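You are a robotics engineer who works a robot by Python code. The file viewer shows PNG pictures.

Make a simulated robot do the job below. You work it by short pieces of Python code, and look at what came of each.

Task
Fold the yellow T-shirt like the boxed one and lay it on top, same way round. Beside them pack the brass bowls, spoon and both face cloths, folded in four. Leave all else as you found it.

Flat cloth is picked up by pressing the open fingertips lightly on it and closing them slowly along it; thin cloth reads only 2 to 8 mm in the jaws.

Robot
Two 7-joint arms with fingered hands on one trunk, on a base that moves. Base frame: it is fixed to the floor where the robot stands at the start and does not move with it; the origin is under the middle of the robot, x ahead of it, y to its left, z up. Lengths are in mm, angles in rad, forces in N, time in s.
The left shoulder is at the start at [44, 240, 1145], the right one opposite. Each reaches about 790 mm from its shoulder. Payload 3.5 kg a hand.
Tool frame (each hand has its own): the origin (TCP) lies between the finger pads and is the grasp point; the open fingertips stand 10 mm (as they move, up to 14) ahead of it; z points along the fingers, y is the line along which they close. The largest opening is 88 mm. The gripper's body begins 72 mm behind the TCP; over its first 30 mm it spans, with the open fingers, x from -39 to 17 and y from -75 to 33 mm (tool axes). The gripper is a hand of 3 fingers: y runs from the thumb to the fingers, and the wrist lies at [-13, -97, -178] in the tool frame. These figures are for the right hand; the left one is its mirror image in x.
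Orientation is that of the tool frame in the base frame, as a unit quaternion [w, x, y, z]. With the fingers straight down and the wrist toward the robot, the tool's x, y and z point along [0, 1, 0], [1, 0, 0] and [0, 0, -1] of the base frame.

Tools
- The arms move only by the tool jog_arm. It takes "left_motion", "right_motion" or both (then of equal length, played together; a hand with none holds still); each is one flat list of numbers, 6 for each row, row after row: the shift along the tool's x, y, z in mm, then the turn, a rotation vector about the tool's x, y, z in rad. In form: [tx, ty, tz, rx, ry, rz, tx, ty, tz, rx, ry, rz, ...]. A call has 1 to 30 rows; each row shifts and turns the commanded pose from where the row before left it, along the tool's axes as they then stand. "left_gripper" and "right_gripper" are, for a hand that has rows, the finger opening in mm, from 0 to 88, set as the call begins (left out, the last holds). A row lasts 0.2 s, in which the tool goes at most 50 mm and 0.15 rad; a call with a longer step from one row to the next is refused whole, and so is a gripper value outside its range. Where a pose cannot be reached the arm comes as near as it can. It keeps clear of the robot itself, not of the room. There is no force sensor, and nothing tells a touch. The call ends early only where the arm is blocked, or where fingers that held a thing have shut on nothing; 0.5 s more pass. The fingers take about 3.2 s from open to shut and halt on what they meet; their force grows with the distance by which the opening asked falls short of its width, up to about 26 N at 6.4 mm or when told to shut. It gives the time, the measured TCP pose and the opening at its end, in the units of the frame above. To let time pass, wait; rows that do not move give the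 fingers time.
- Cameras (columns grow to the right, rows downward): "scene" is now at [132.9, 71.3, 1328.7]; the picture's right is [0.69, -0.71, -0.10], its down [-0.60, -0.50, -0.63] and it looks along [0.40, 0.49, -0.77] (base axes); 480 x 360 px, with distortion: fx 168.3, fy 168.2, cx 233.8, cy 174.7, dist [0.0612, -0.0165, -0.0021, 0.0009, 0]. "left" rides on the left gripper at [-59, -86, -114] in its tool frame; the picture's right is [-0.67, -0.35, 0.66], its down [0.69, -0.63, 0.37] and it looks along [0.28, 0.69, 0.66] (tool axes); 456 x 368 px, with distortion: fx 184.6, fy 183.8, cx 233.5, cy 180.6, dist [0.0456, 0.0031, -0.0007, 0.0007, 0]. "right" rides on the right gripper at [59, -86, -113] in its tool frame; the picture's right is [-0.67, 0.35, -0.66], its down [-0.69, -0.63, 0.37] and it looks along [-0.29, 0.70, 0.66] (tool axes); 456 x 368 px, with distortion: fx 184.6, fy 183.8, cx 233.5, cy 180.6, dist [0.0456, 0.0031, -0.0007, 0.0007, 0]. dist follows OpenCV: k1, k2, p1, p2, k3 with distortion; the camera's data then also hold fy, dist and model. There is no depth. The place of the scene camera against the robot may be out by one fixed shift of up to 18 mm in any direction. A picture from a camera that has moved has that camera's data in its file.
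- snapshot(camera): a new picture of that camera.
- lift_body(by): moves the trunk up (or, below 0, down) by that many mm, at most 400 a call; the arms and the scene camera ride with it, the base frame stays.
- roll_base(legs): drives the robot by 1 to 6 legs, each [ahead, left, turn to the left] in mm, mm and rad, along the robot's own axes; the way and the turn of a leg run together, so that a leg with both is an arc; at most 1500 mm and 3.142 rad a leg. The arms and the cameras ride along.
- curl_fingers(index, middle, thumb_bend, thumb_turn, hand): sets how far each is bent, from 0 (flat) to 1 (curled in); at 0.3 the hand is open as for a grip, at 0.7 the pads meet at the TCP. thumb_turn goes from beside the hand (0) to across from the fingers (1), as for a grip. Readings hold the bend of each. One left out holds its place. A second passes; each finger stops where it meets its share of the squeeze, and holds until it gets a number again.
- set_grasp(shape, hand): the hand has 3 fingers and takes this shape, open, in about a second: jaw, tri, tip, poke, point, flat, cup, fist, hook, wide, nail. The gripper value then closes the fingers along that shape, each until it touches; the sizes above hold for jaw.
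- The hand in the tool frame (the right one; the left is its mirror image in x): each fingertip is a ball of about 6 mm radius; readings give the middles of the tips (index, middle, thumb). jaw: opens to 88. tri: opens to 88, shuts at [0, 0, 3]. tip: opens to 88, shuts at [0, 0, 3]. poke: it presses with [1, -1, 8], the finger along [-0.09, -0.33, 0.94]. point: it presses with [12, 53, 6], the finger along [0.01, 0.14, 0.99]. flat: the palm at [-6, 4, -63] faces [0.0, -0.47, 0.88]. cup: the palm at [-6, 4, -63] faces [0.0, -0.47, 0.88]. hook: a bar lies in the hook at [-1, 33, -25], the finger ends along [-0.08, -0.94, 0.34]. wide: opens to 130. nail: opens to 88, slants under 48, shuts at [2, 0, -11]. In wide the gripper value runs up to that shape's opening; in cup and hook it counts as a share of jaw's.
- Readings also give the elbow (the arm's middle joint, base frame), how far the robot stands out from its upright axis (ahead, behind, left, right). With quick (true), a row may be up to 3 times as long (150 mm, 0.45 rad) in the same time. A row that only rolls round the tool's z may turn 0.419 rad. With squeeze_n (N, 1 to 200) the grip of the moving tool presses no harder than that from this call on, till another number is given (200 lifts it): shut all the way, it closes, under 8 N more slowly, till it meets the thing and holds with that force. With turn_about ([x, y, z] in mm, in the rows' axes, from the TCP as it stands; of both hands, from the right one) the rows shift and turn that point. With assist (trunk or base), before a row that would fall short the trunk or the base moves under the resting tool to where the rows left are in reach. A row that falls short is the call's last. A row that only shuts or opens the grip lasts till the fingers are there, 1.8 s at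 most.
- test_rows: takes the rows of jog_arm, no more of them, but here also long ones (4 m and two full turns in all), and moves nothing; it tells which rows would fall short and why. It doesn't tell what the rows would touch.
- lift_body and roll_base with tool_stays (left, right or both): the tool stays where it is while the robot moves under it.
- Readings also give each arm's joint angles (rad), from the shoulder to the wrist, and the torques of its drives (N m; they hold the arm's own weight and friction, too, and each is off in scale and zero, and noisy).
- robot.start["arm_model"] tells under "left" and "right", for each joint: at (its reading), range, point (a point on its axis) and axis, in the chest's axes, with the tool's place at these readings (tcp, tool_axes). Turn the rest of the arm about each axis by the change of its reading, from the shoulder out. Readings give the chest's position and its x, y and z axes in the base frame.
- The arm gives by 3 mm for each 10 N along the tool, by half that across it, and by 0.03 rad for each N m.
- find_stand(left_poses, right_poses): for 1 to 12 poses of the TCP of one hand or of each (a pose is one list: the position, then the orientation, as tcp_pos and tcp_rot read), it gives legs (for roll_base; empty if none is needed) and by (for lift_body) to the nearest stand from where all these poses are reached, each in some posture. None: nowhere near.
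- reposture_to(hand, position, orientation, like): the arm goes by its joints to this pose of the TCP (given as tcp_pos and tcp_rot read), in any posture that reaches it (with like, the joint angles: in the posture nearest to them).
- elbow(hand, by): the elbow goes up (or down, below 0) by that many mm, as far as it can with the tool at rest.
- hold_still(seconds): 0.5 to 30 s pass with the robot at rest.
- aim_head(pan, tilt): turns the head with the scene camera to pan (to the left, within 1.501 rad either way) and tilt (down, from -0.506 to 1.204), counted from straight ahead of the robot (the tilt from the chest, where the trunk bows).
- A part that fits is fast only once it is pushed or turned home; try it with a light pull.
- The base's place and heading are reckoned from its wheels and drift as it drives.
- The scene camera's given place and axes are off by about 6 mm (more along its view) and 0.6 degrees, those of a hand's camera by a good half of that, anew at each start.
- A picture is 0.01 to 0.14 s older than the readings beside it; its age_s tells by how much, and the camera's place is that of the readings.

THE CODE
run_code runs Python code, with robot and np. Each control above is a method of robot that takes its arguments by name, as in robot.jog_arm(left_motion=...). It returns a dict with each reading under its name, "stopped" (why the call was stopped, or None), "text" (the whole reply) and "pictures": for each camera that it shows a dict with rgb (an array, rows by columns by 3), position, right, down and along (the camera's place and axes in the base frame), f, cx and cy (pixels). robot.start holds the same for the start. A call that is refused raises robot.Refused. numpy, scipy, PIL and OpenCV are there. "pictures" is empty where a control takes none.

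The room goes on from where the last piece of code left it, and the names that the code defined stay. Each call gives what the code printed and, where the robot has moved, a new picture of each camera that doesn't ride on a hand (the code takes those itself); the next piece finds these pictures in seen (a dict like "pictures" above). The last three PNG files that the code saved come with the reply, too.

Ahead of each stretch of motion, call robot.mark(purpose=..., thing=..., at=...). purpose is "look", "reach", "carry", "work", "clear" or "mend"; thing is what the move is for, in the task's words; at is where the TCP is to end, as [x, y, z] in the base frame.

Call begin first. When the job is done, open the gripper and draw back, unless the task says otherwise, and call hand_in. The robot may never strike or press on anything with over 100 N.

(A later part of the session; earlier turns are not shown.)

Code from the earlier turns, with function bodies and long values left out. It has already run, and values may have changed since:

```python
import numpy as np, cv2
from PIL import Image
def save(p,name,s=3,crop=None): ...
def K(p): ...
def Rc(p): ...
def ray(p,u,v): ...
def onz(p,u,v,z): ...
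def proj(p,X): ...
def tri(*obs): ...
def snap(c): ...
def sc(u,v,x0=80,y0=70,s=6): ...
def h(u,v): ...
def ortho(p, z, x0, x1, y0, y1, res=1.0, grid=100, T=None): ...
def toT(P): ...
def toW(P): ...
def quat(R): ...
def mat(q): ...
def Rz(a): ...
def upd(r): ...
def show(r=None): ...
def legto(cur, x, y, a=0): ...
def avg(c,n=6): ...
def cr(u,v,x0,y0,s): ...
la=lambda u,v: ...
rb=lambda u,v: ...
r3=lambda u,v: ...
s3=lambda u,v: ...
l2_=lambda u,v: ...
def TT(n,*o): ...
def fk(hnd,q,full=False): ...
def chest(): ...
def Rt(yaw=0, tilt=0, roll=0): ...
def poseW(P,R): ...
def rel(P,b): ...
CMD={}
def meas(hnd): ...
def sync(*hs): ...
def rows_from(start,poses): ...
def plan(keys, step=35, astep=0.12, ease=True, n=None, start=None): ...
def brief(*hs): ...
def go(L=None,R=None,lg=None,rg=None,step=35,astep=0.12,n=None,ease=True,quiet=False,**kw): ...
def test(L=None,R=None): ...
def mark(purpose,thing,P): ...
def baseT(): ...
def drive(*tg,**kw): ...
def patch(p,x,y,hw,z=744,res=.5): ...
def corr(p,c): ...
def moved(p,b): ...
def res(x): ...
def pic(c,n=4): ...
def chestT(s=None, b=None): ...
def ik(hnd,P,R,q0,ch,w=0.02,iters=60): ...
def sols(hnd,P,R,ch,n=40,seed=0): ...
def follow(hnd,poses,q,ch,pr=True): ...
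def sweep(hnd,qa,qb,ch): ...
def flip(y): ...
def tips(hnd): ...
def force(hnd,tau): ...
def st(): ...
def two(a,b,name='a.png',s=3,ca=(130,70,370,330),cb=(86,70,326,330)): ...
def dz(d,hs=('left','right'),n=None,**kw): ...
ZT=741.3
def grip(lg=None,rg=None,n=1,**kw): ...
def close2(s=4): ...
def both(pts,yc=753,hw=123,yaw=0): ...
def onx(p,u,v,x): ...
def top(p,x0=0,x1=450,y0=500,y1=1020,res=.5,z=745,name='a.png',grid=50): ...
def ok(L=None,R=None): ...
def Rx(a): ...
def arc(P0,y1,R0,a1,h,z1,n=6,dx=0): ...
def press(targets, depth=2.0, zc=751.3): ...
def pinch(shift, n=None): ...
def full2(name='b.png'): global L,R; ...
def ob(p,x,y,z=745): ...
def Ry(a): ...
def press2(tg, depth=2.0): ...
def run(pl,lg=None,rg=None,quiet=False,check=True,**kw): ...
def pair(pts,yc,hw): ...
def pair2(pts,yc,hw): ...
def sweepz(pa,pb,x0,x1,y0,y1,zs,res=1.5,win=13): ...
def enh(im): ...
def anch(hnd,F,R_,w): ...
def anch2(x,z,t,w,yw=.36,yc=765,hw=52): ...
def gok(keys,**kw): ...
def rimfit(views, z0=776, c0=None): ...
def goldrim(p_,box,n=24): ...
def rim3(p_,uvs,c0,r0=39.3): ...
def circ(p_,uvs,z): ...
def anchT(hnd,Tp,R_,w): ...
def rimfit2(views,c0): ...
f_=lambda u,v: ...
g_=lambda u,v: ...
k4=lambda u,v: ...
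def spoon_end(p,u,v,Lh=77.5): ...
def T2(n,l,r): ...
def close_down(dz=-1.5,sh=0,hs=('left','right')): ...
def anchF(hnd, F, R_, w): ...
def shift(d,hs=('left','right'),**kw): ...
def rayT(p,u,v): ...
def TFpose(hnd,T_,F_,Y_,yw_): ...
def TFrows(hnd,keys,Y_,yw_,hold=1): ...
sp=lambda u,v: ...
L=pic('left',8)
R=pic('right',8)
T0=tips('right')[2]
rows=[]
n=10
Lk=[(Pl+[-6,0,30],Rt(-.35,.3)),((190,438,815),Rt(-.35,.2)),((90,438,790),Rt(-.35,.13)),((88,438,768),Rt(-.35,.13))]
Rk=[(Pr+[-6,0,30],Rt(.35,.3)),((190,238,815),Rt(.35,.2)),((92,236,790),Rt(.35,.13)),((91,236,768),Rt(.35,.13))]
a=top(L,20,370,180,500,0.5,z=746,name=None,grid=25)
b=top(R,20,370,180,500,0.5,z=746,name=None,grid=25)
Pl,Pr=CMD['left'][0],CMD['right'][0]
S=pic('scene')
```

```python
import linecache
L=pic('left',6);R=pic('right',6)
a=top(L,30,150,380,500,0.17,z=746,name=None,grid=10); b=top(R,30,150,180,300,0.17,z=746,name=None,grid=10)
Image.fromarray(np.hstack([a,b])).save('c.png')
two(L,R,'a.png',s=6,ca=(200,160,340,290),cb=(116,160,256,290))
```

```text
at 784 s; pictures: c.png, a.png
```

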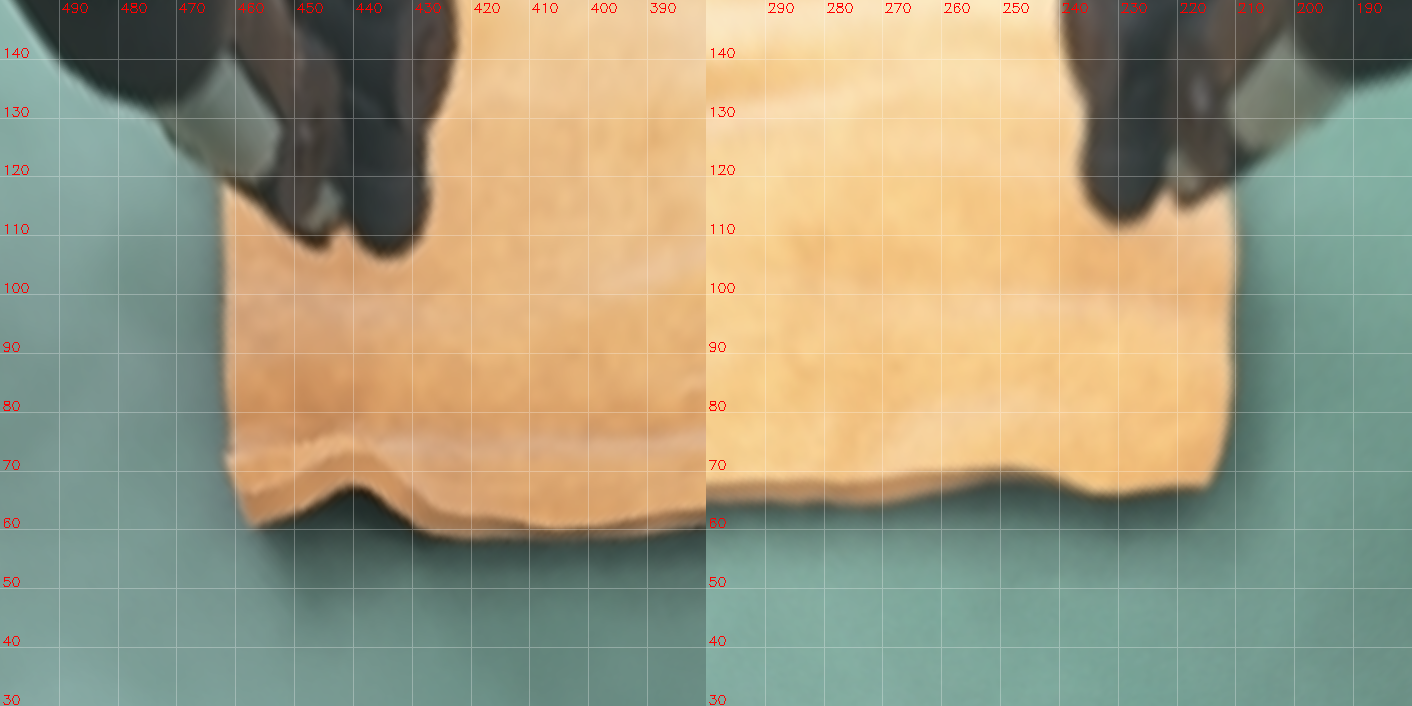

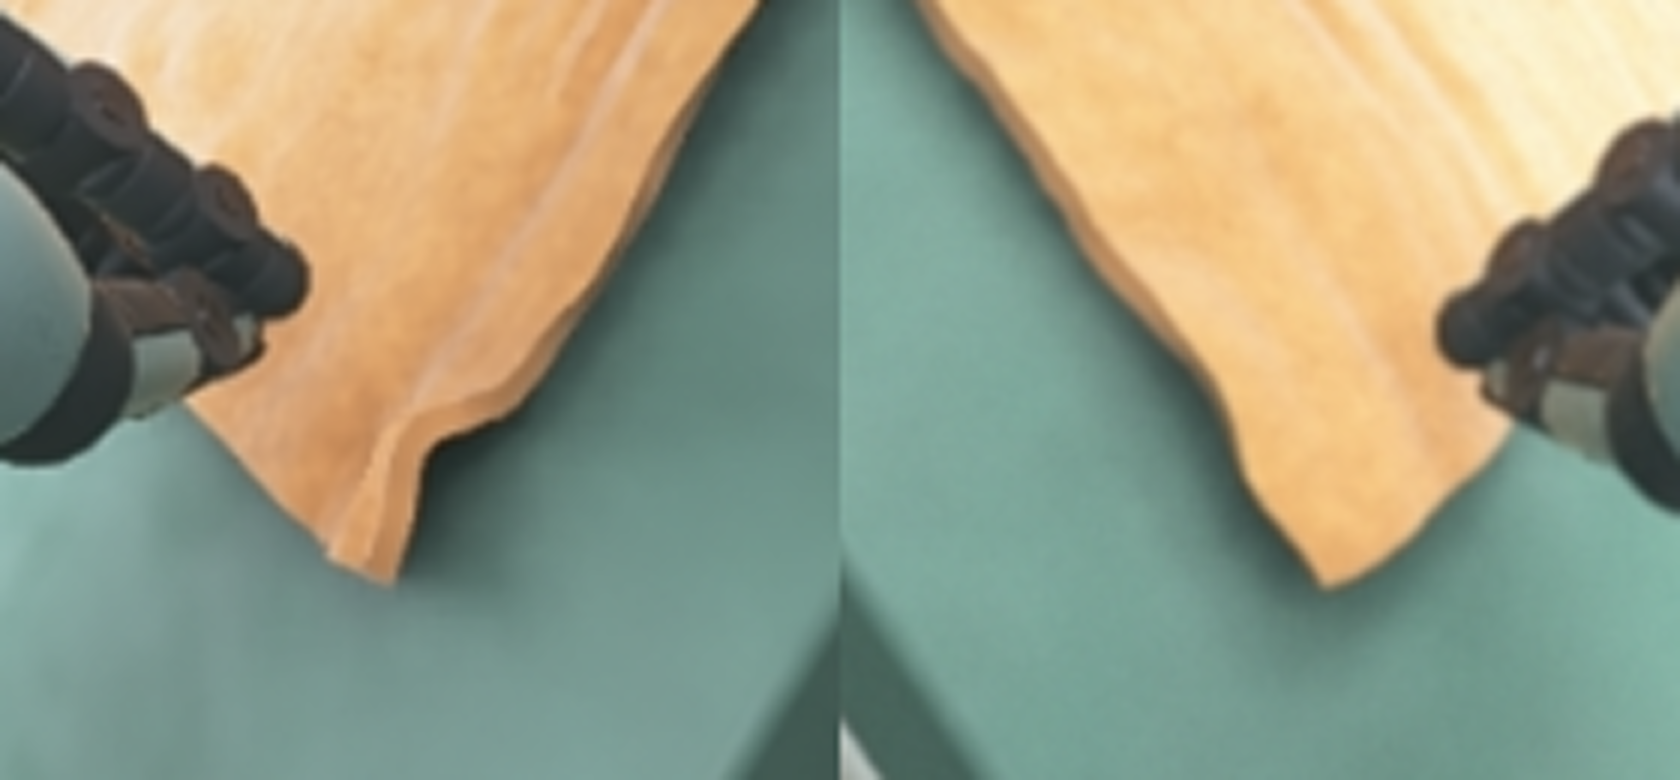

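```python
def pinch_rows(hnd,Txy,yaw,w0,depth=3.0,d0=4.4,d1=2.4,hold=2):
    # thumb stays at Txy on the table; the fingers slide in at a constant height on the cloth
    def pose(w):
        d=d1+(d0-d1)*min(w,42)/42; R_=Rt(yaw,np.arcsin(d/(w+12.3)))
        return anchT(hnd,(Txy[0],Txy[1],ZT+6-depth-1.0*(1-w/w0)),R_,w)
    n=int(np.ceil(w0/5.5)); ws=[max(0,w0-5.5*i) for i in range(1,n+1)]
    return pose(w0),[pose(w) for w in ws]+[pose(0)]*hold
sl,rl=pinch_rows('left',(45,443),-.35,39); sr,rr=pinch_rows('right',(50,236),.35,39)
print(sl[0],sr[0],rl[-1][0],rr[-1][0])
mark('mend','orange face cloth',sl[0])
go([(sl[0]+[0,0,26],sl[1])],[(sr[0]+[0,0,26],sr[1])],lg=39,rg=39,n=7,quiet=True)
go([sl],[sr],step=9,quiet=True); st(); print(tips('left').round(1),tips('right').round(1))
L=pic('left',4);R=pic('right',4); two(L,R,'a.png',s=6,ca=(180,150,320,280),cb=(136,150,276,280))
```

```text
[ 68.9573 434.2549 748.9324] [ 73.9573 244.7451 748.9324] [ 50.3461 441.0485 746.9812] [ 55.3461 237.9515 746.9812]
left [ 68.  433.9 752.3] err [-1.  -0.4  3.4] g 40.2 tipz [750.8 751.3 748.4] tau [8.17, 2.87, 2.2, 0.49, 0.33, 0.26] bend [0.52, 0.52, 0.51, 1.0]
right [ 72.6 244.5 751.9] err [-1.3 -0.2  3. ] g 39.2 tipz [750.4 750.9 748.5] tau [7.09, 4.44, 2.24, 0.89, 0.16, 0.04] bend [0.52, 0.52, 0.51, 1.0]
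[[ 91.2 420.3 750.8]
 [ 96.6 433.8 751.3]
 [ 43.6 443.7 748.4]] [[ 94.  258.5 750.4]
 [ 99.6 244.  750.9]
 [ 48.8 234.1 748.5]]
at 787 s; pictures: scene, a.png
```

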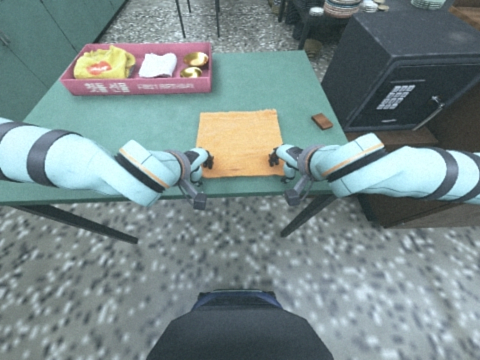

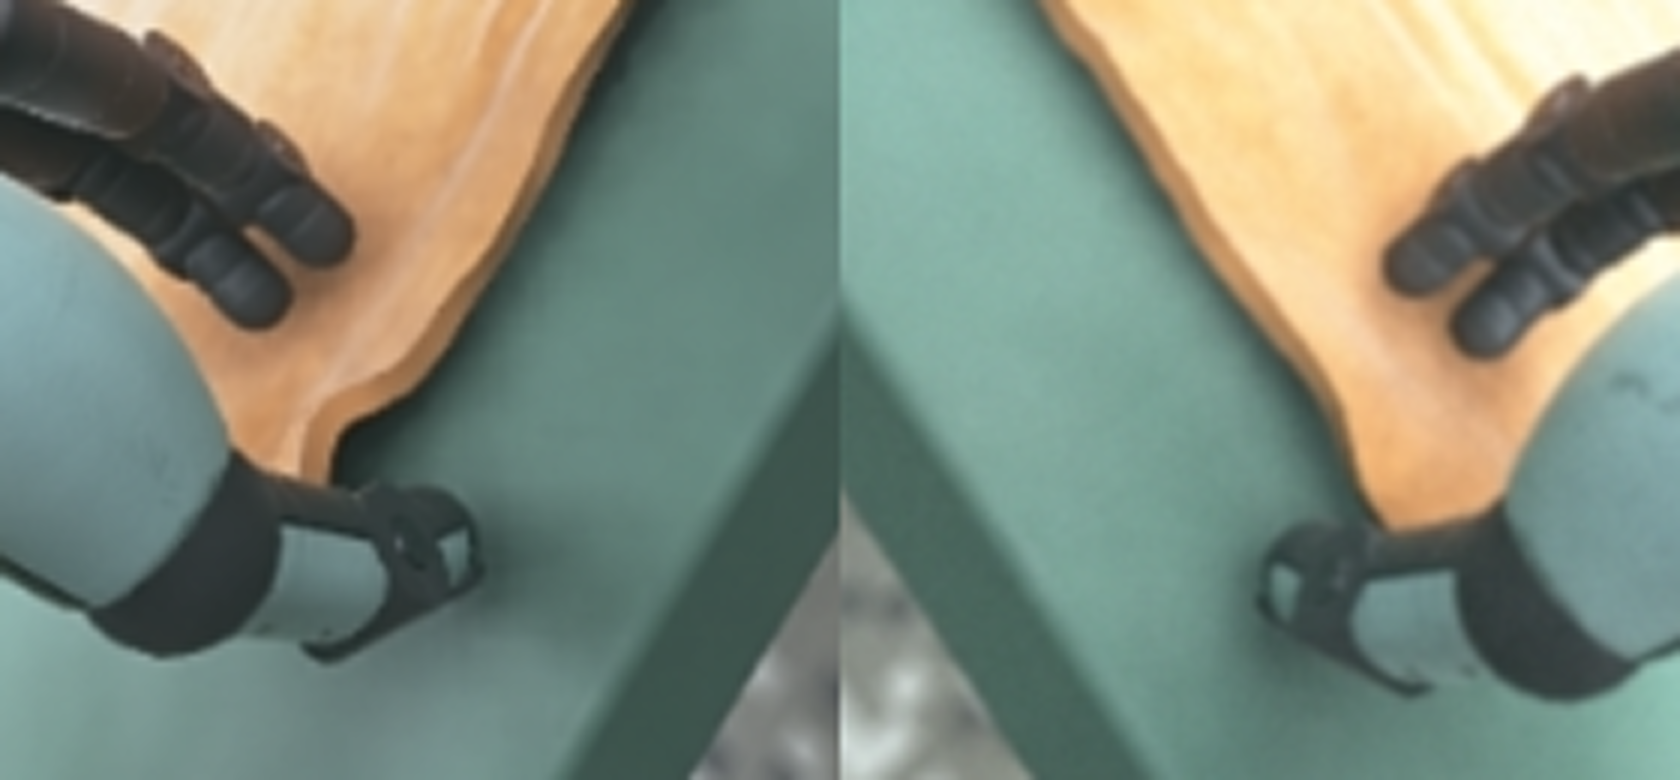

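```python
sl,rl=pinch_rows('left',(45,443),-.35,39,d0=3.6,d1=1.2); sr,rr=pinch_rows('right',(50,236),.35,39,d0=3.6,d1=1.2)
run({'left':rl,'right':rr},lg=0,rg=0,quiet=True); st()
L=pic('left',4);R=pic('right',4); two(L,R,'a.png',s=6,ca=(180,150,320,280),cb=(136,150,276,280))
two(L,R,'b.png',s=2,ca=(0,0,456,368),cb=(0,0,456,368))
S=pic('scene'); top(S,0,450,130,580,0.5,z=745,name='c.png')
```

```text
left [ 47.7 439.5 751.9] err [-2.9 -1.4  5.5] g 0.0 tipz [749.  749.6 747.8] tau [6.13, 3.49, 0.02, -0.64, 0.74, -0.36] bend [0.61, 0.62, 0.7, 1.0]
right [ 53.8 239.8 751.4] err [-1.8  1.8  5. ] g 0.0 tipz [749.2 748.3 749. ] tau [4.27, 7.01, 0.66, 0.16, 0.55, -0.61] bend [0.62, 0.66, 0.7, 1.0]
at 790 s; pictures: scene, a.png, b.png, c.png
```

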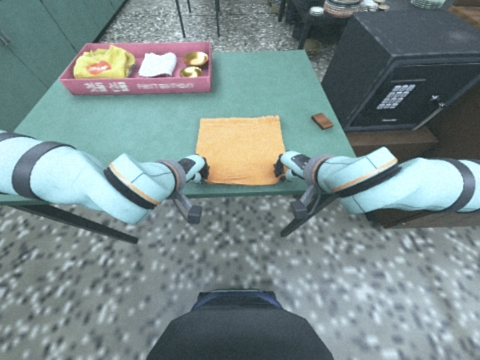

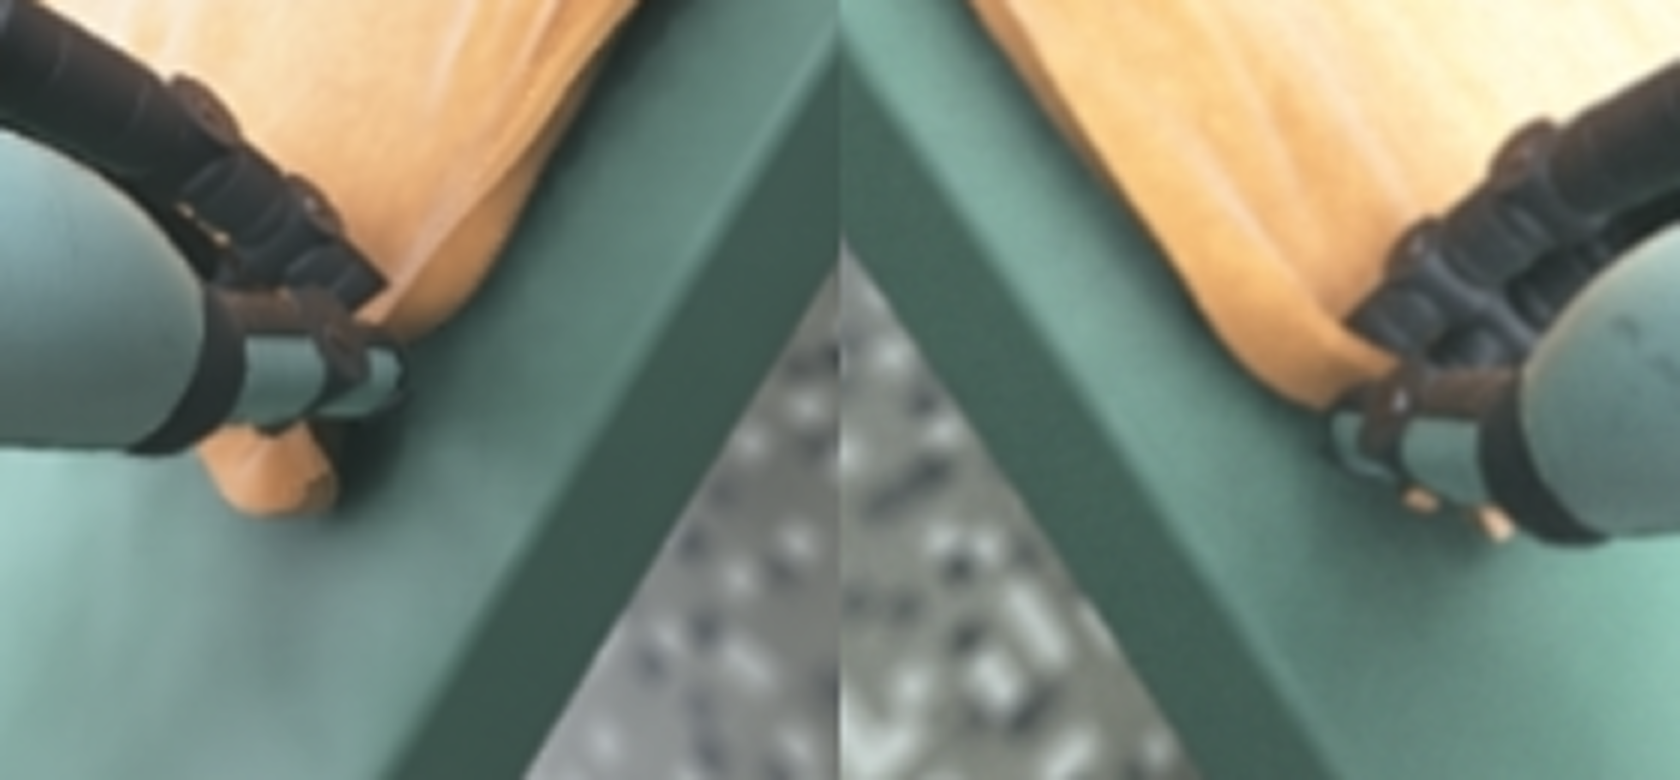

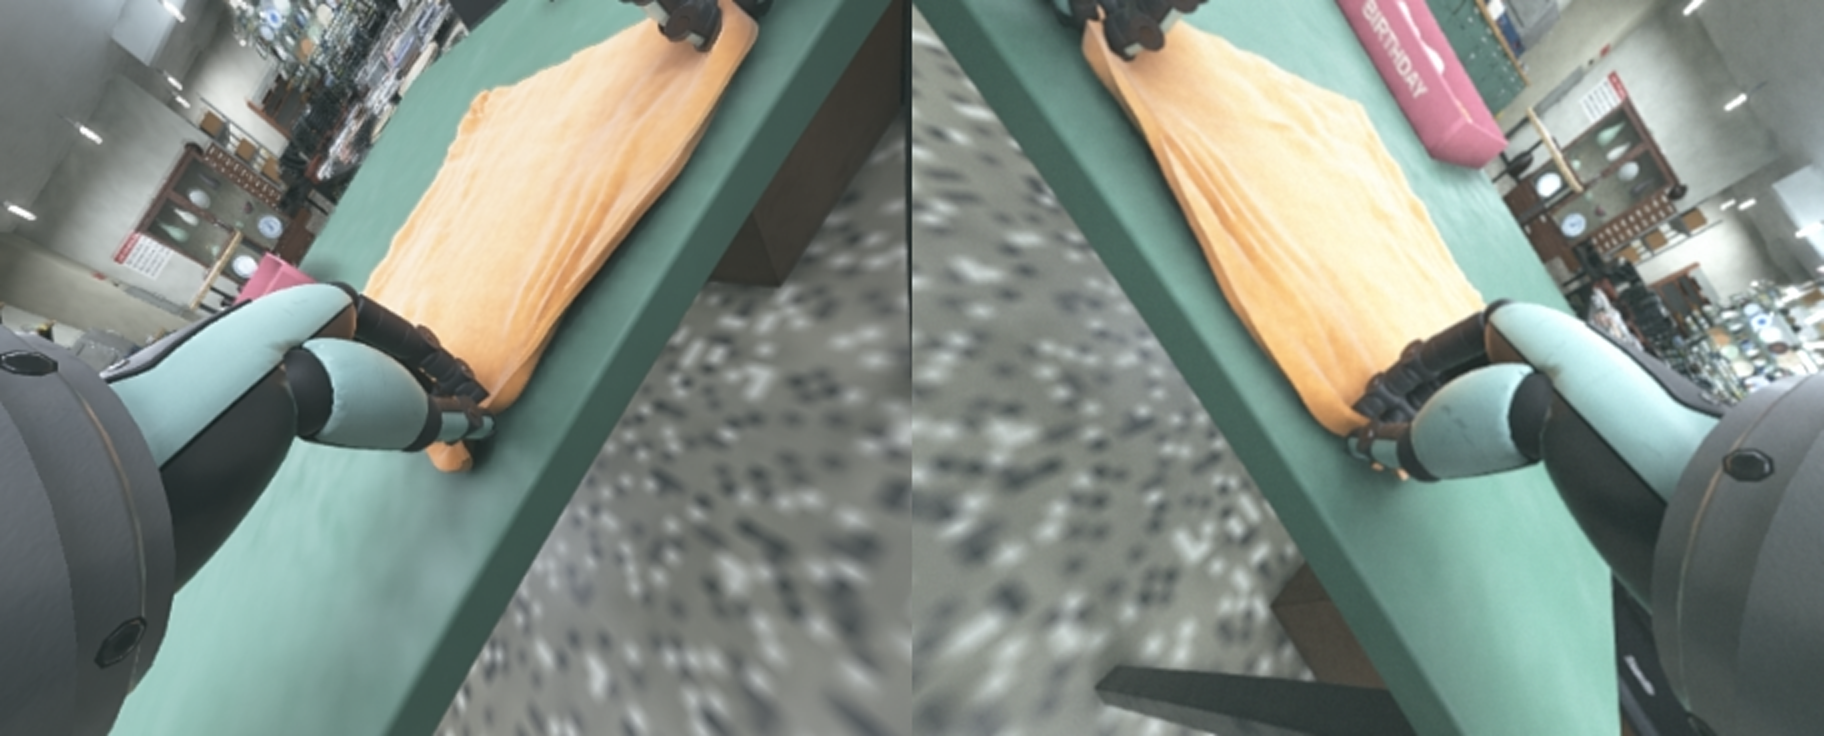

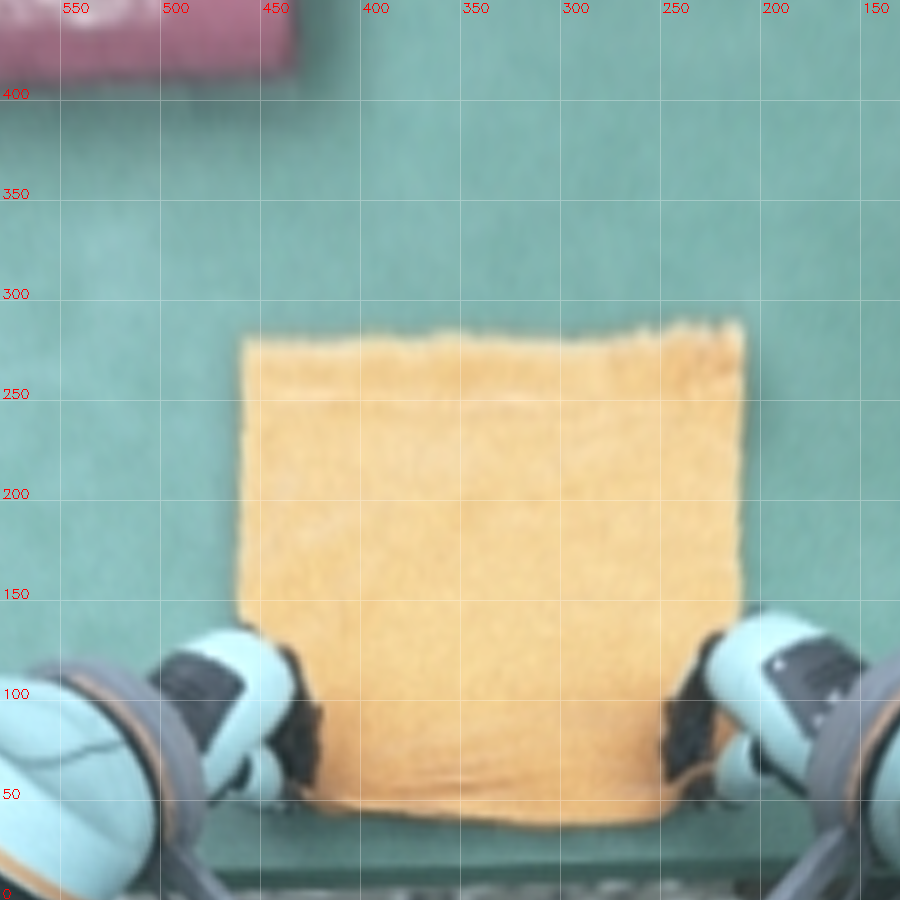

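```python
mark('work','orange face cloth',(270,440,758))
go([((54,440,772),Rt(-.35,.12)),((72,440,795),Rt(-.35,.12))],[((59,238,772),Rt(.35,.12)),((77,237,795),Rt(.35,.12))],step=13,quiet=True); st()
L=pic('left',4);R=pic('right',4); two(L,R,'a.png',s=6,ca=(180,150,320,280),cb=(136,150,276,280))
two(L,R,'b.png',s=2,ca=(0,0,456,368),cb=(0,0,456,368))
S=pic('scene'); top(S,0,450,130,580,0.5,z=745,name='c.png')
```

```text
left [ 71.4 439.7 795.5] err [-0.6 -0.3  0.5] g 0.0 tipz [793.2 794.6 793.3] tau [10.61, 3.09, 4.61, -0.05, -0.33, -0.31] bend [0.65, 0.7, 0.7, 1.0]
right [ 76.1 236.9 795.3] err [-0.9 -0.1  0.3] g 0.2 tipz [793.4 792.4 791.3] tau [8.4, 5.89, 4.07, 0.51, -0.47, -0.16] bend [0.69, 0.66, 0.7, 1.0]
at 793 s; pictures: scene, a.png, b.png, c.png
```

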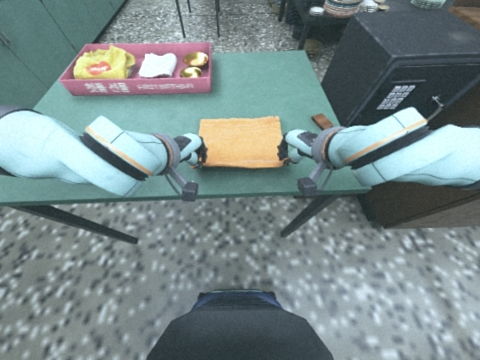

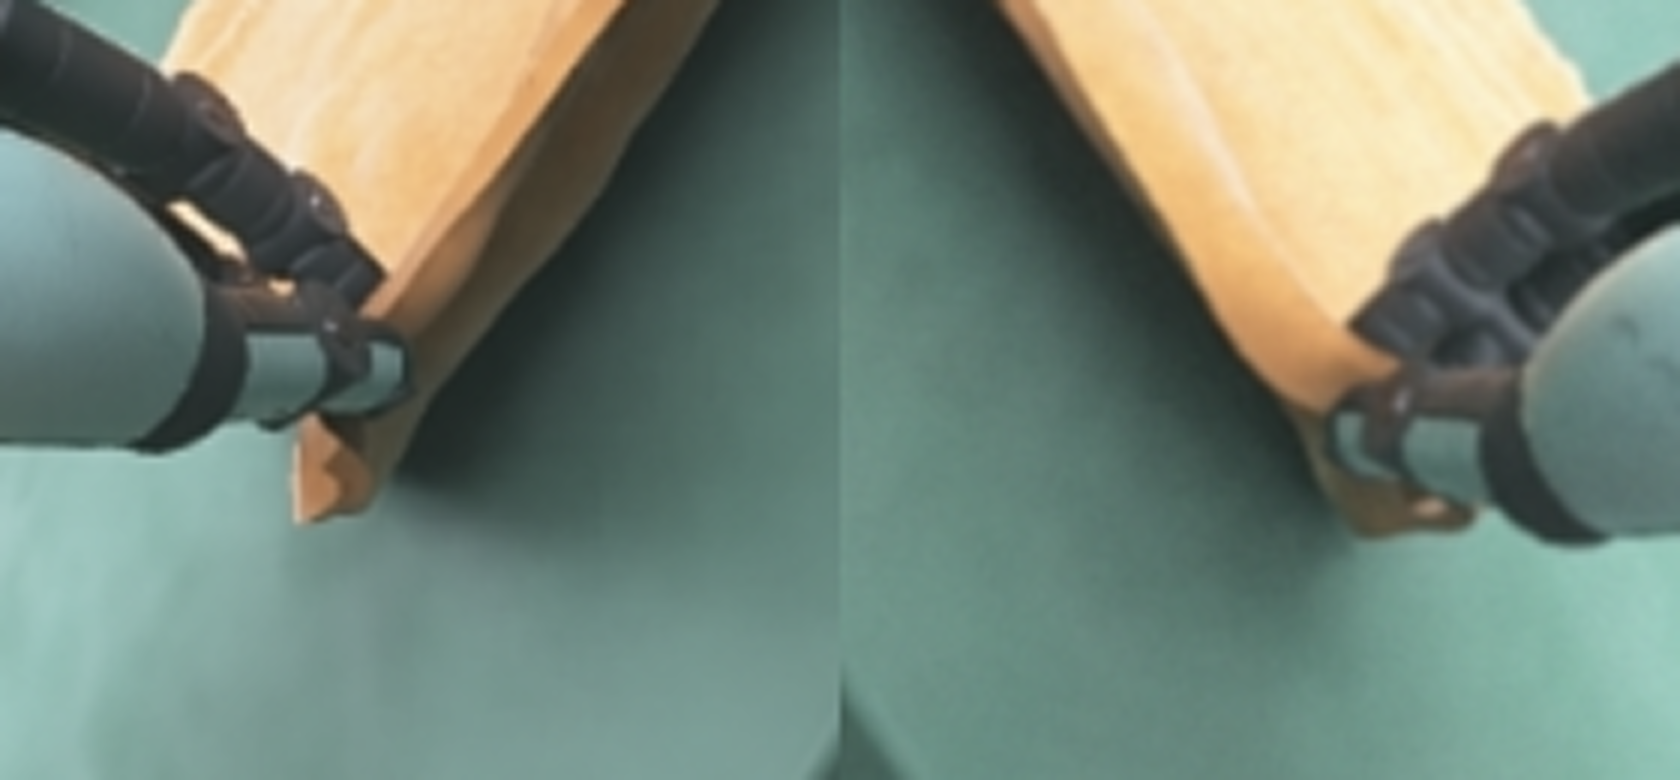

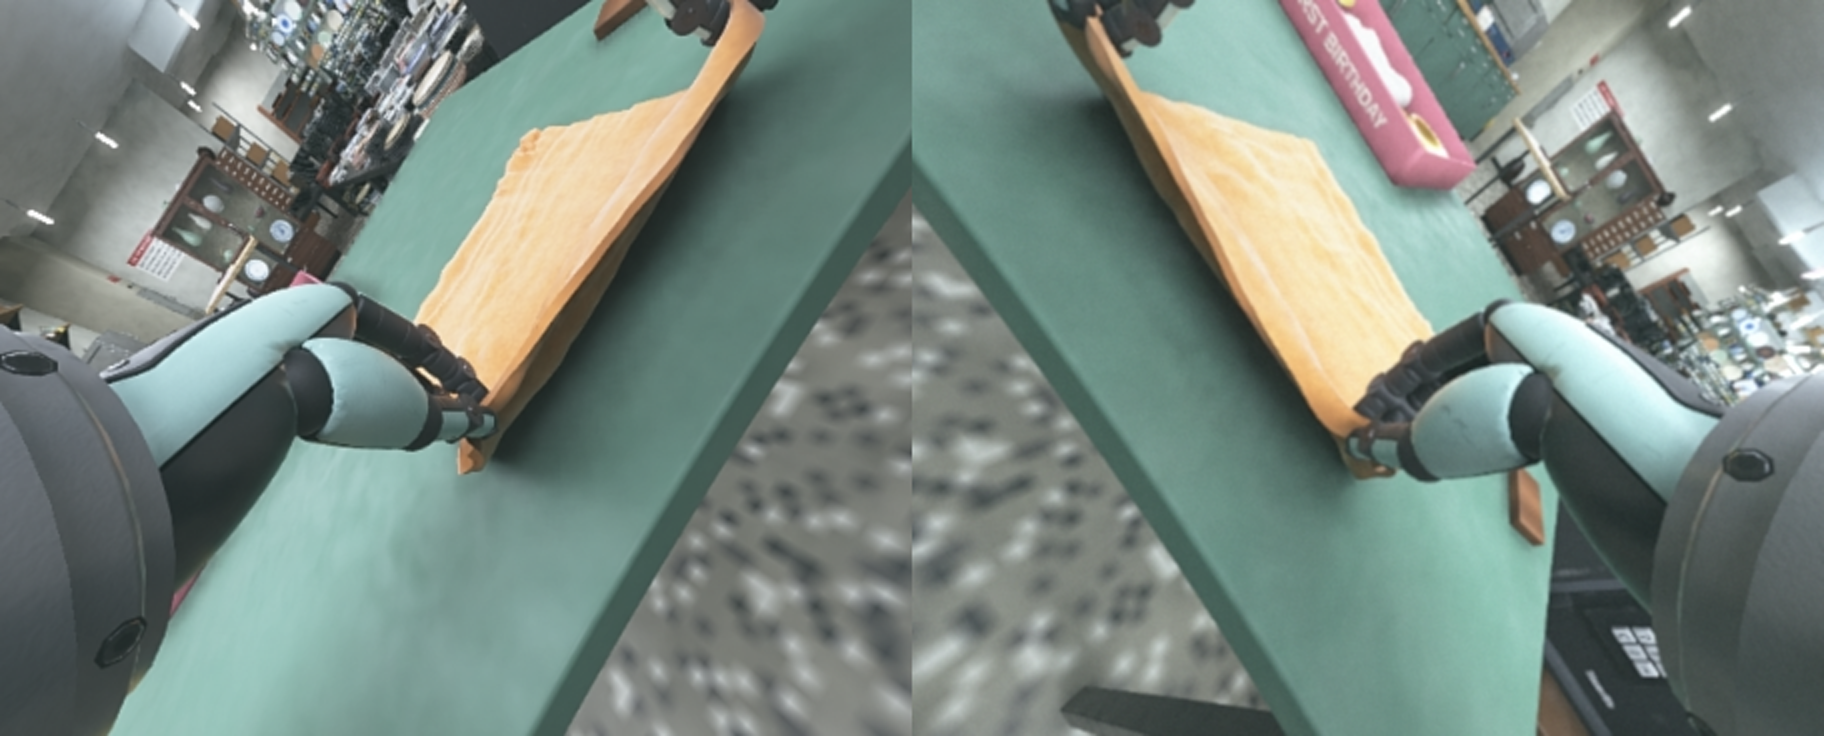

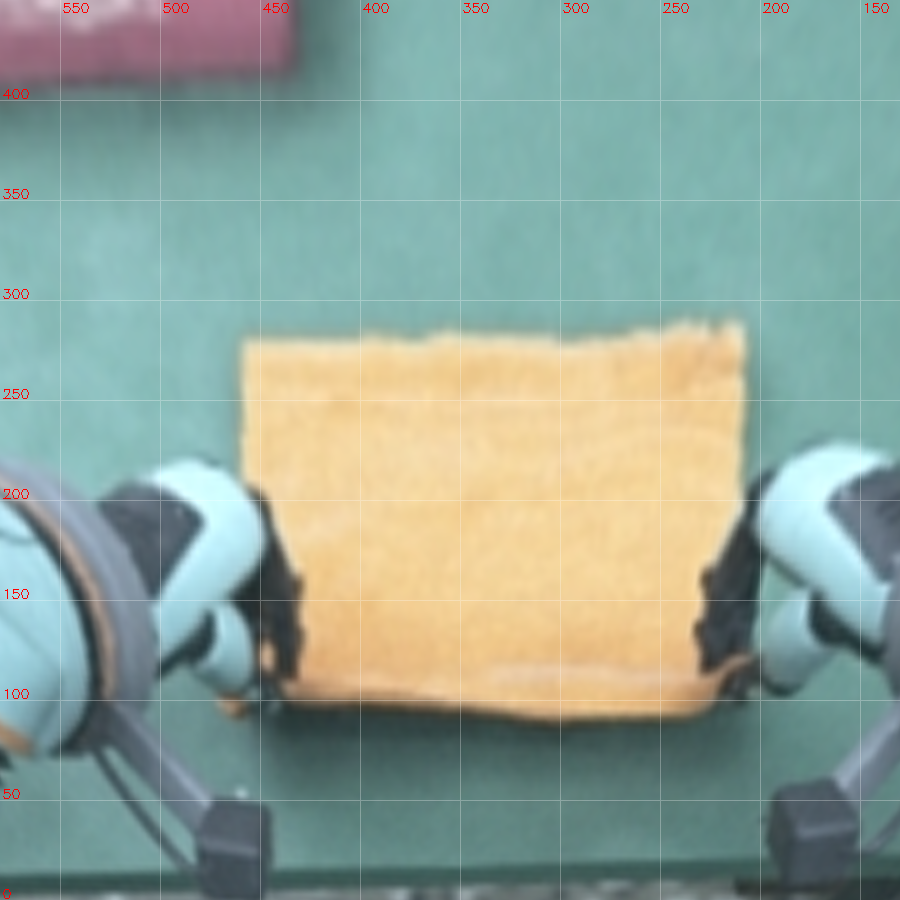

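```python
pts=[(110,820,.08),(160,827,0),(212,808,-.08),(250,778,-.15)]
go([((a,439,z),Rt(-.35,p)) for a,z,p in pts],[((a+4,236,z),Rt(.35,p)) for a,z,p in pts],step=18,quiet=True); st()
L=pic('left',4);R=pic('right',4)
two(L,R,'b.png',s=2,ca=(0,0,456,368),cb=(0,0,456,368))
S=pic('scene'); top(S,0,450,130,580,0.5,z=745,name='c.png')
a=top(L,130,350,330,520,0.3,z=746,name=None,grid=25); b=top(R,130,350,150,340,0.3,z=746,name=None,grid=25)
Image.fromarray(np.hstack([a,b])).save('a.png')
```

```text
left [249.  439.2 778.3] err [-1.   0.2  0.3] g 0.0 tipz [773.1 775.6 776.1] tau [15.76, 5.77, 5.42, -0.77, -0.36, -0.25] bend [0.65, 0.7, 0.7, 1.0]
right [253.1 235.8 778.4] err [-0.9 -0.2  0.4] g 0.0 tipz [774.3 774.4 775.2] tau [13.24, 6.83, 4.72, 0.83, -0.39, -0.21] bend [0.69, 0.67, 0.7, 1.0]
at 796 s; pictures: scene, b.png, c.png, a.png
```

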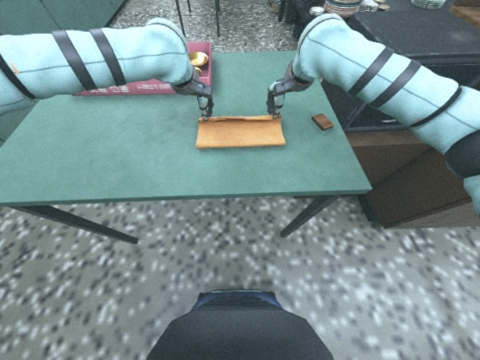

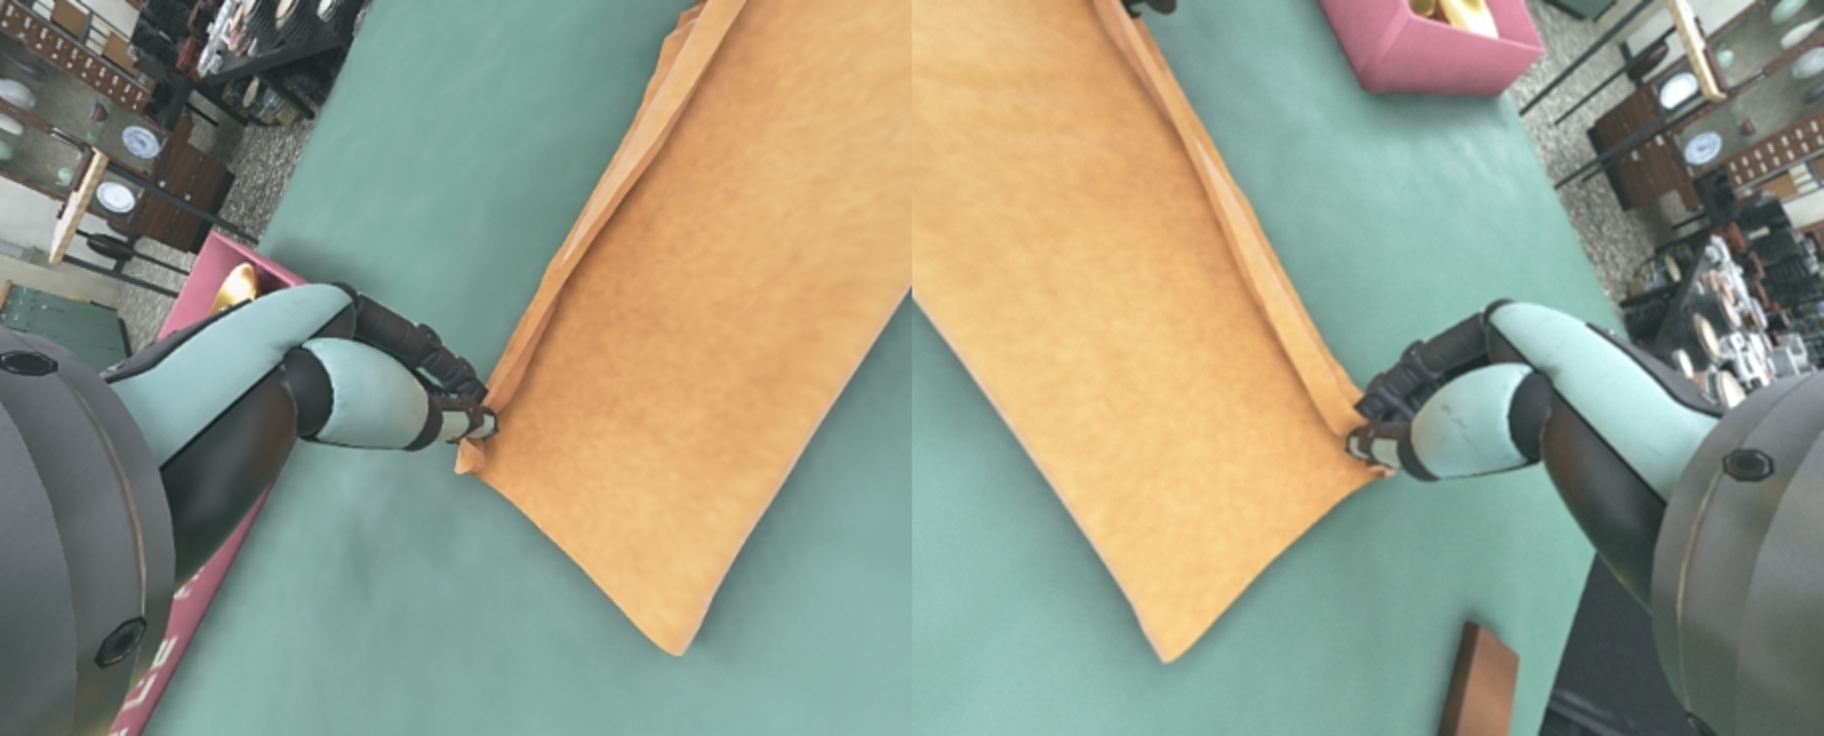

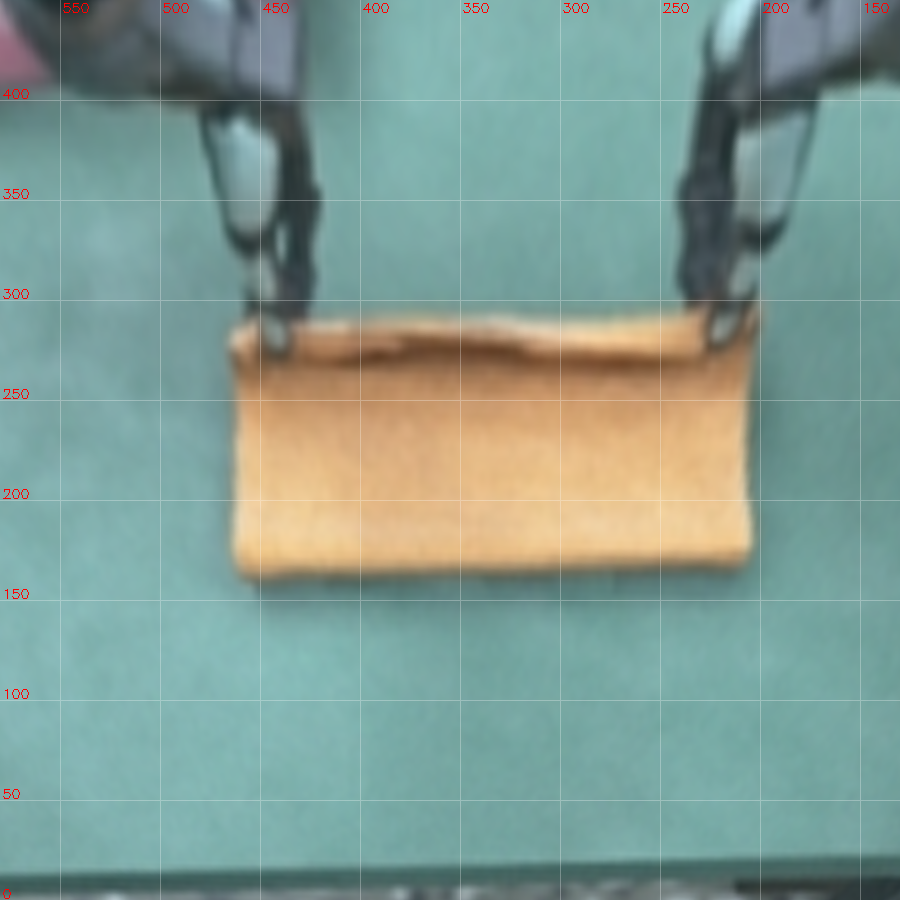

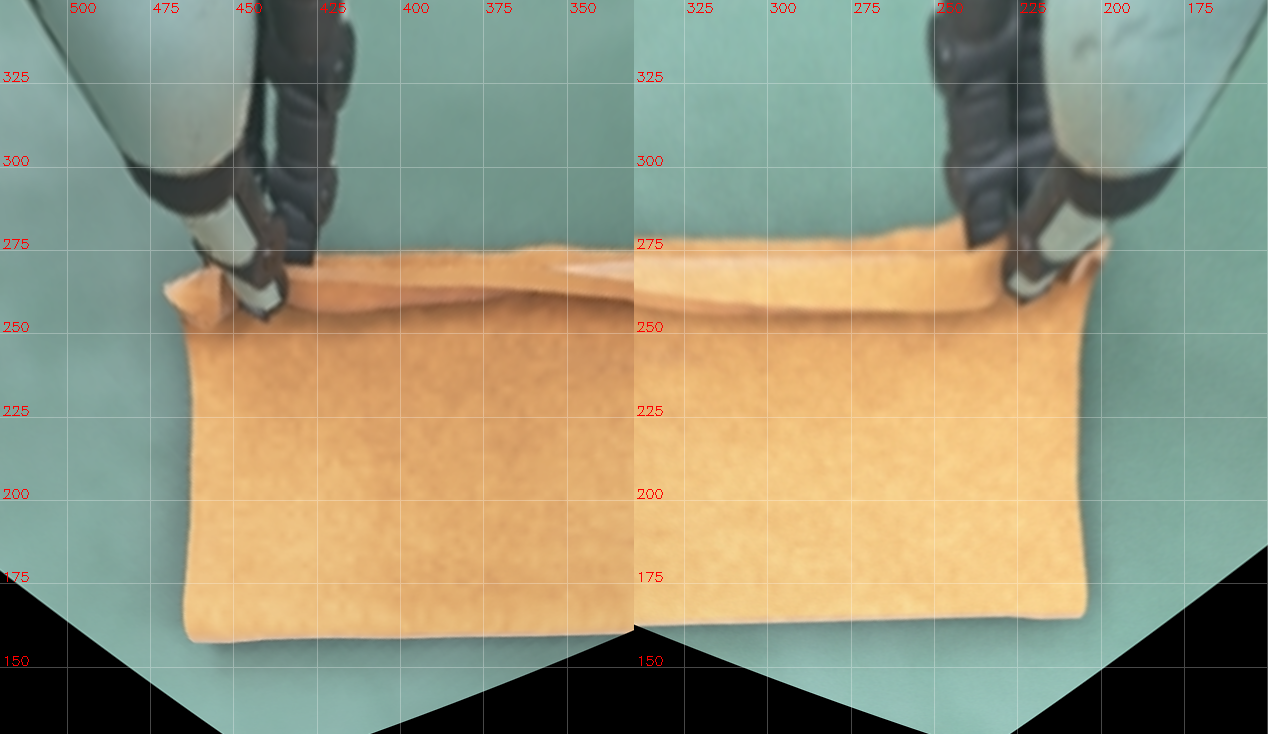

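```python
go([((254,438,760),Rt(-.3,-0.12))],[((258,237,760),Rt(.3,-0.12))],step=7,quiet=True); st()
TL,TR=np.array([248,439.5,754.5]),np.array([252,235,754.5])
mark('work','orange face cloth',(280,430,765))
ks={h_:[anchT(h_,T_,Rt(s_*.3,-0.02),18),anchT(h_,T_,Rt(s_*.3,0.12),38),anchT(h_,T_,Rt(s_*.3,0.26),56)] for h_,T_,s_ in (('left',TL,-1),('right',TR,1))}
pl=plan(ks,n=10,ease=False)
for h_ in pl: pl[h_]=pl[h_]+[pl[h_][-1]]*1
run(pl,56,56,quiet=True); st()
full2('b.png')
S=pic('scene'); top(S,0,450,130,580,0.5,z=750,name='c.png')
a=top(L,130,350,330,520,0.3,z=749,name=None,grid=25); b=top(R,130,350,150,340,0.3,z=749,name=None,grid=25)
Image.fromarray(np.hstack([a,b])).save('a.png')
```

```text
left [253.4 438.1 762.2] err [-0.6  0.1  2.2] g 0.0 tipz [757.3 759.7 760. ] tau [13.69, 3.96, 4.62, -0.57, -0.07, -0.1] bend [0.66, 0.7, 0.7, 1.0]
right [256.7 236.8 760.7] err [-1.3 -0.2  0.7] g 0.0 tipz [756.8 757.  757.4] tau [12.54, 5.41, 4.47, 0.97, -0.3, -0.03] bend [0.69, 0.67, 0.7, 1.0]
left [277.8 430.4 766.5] err [-1.2  0.5  0.8] g 56.4 tipz [772.1 772.  755.4] tau [15.14, 4.02, 6.12, 0.21, -0.26, 0.08] bend [0.44, 0.45, 0.44, 0.99]
right [281.7 244.2 766.4] err [-1.3 -0.4  0.7] g 56.8 tipz [771.9 772.2 754.3] tau [12.34, 6.1, 4.57, 1.7, -0.19, 0.15] bend [0.44, 0.44, 0.43, 0.99]
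at 800 s; pictures: scene, b.png, c.png, a.png
```

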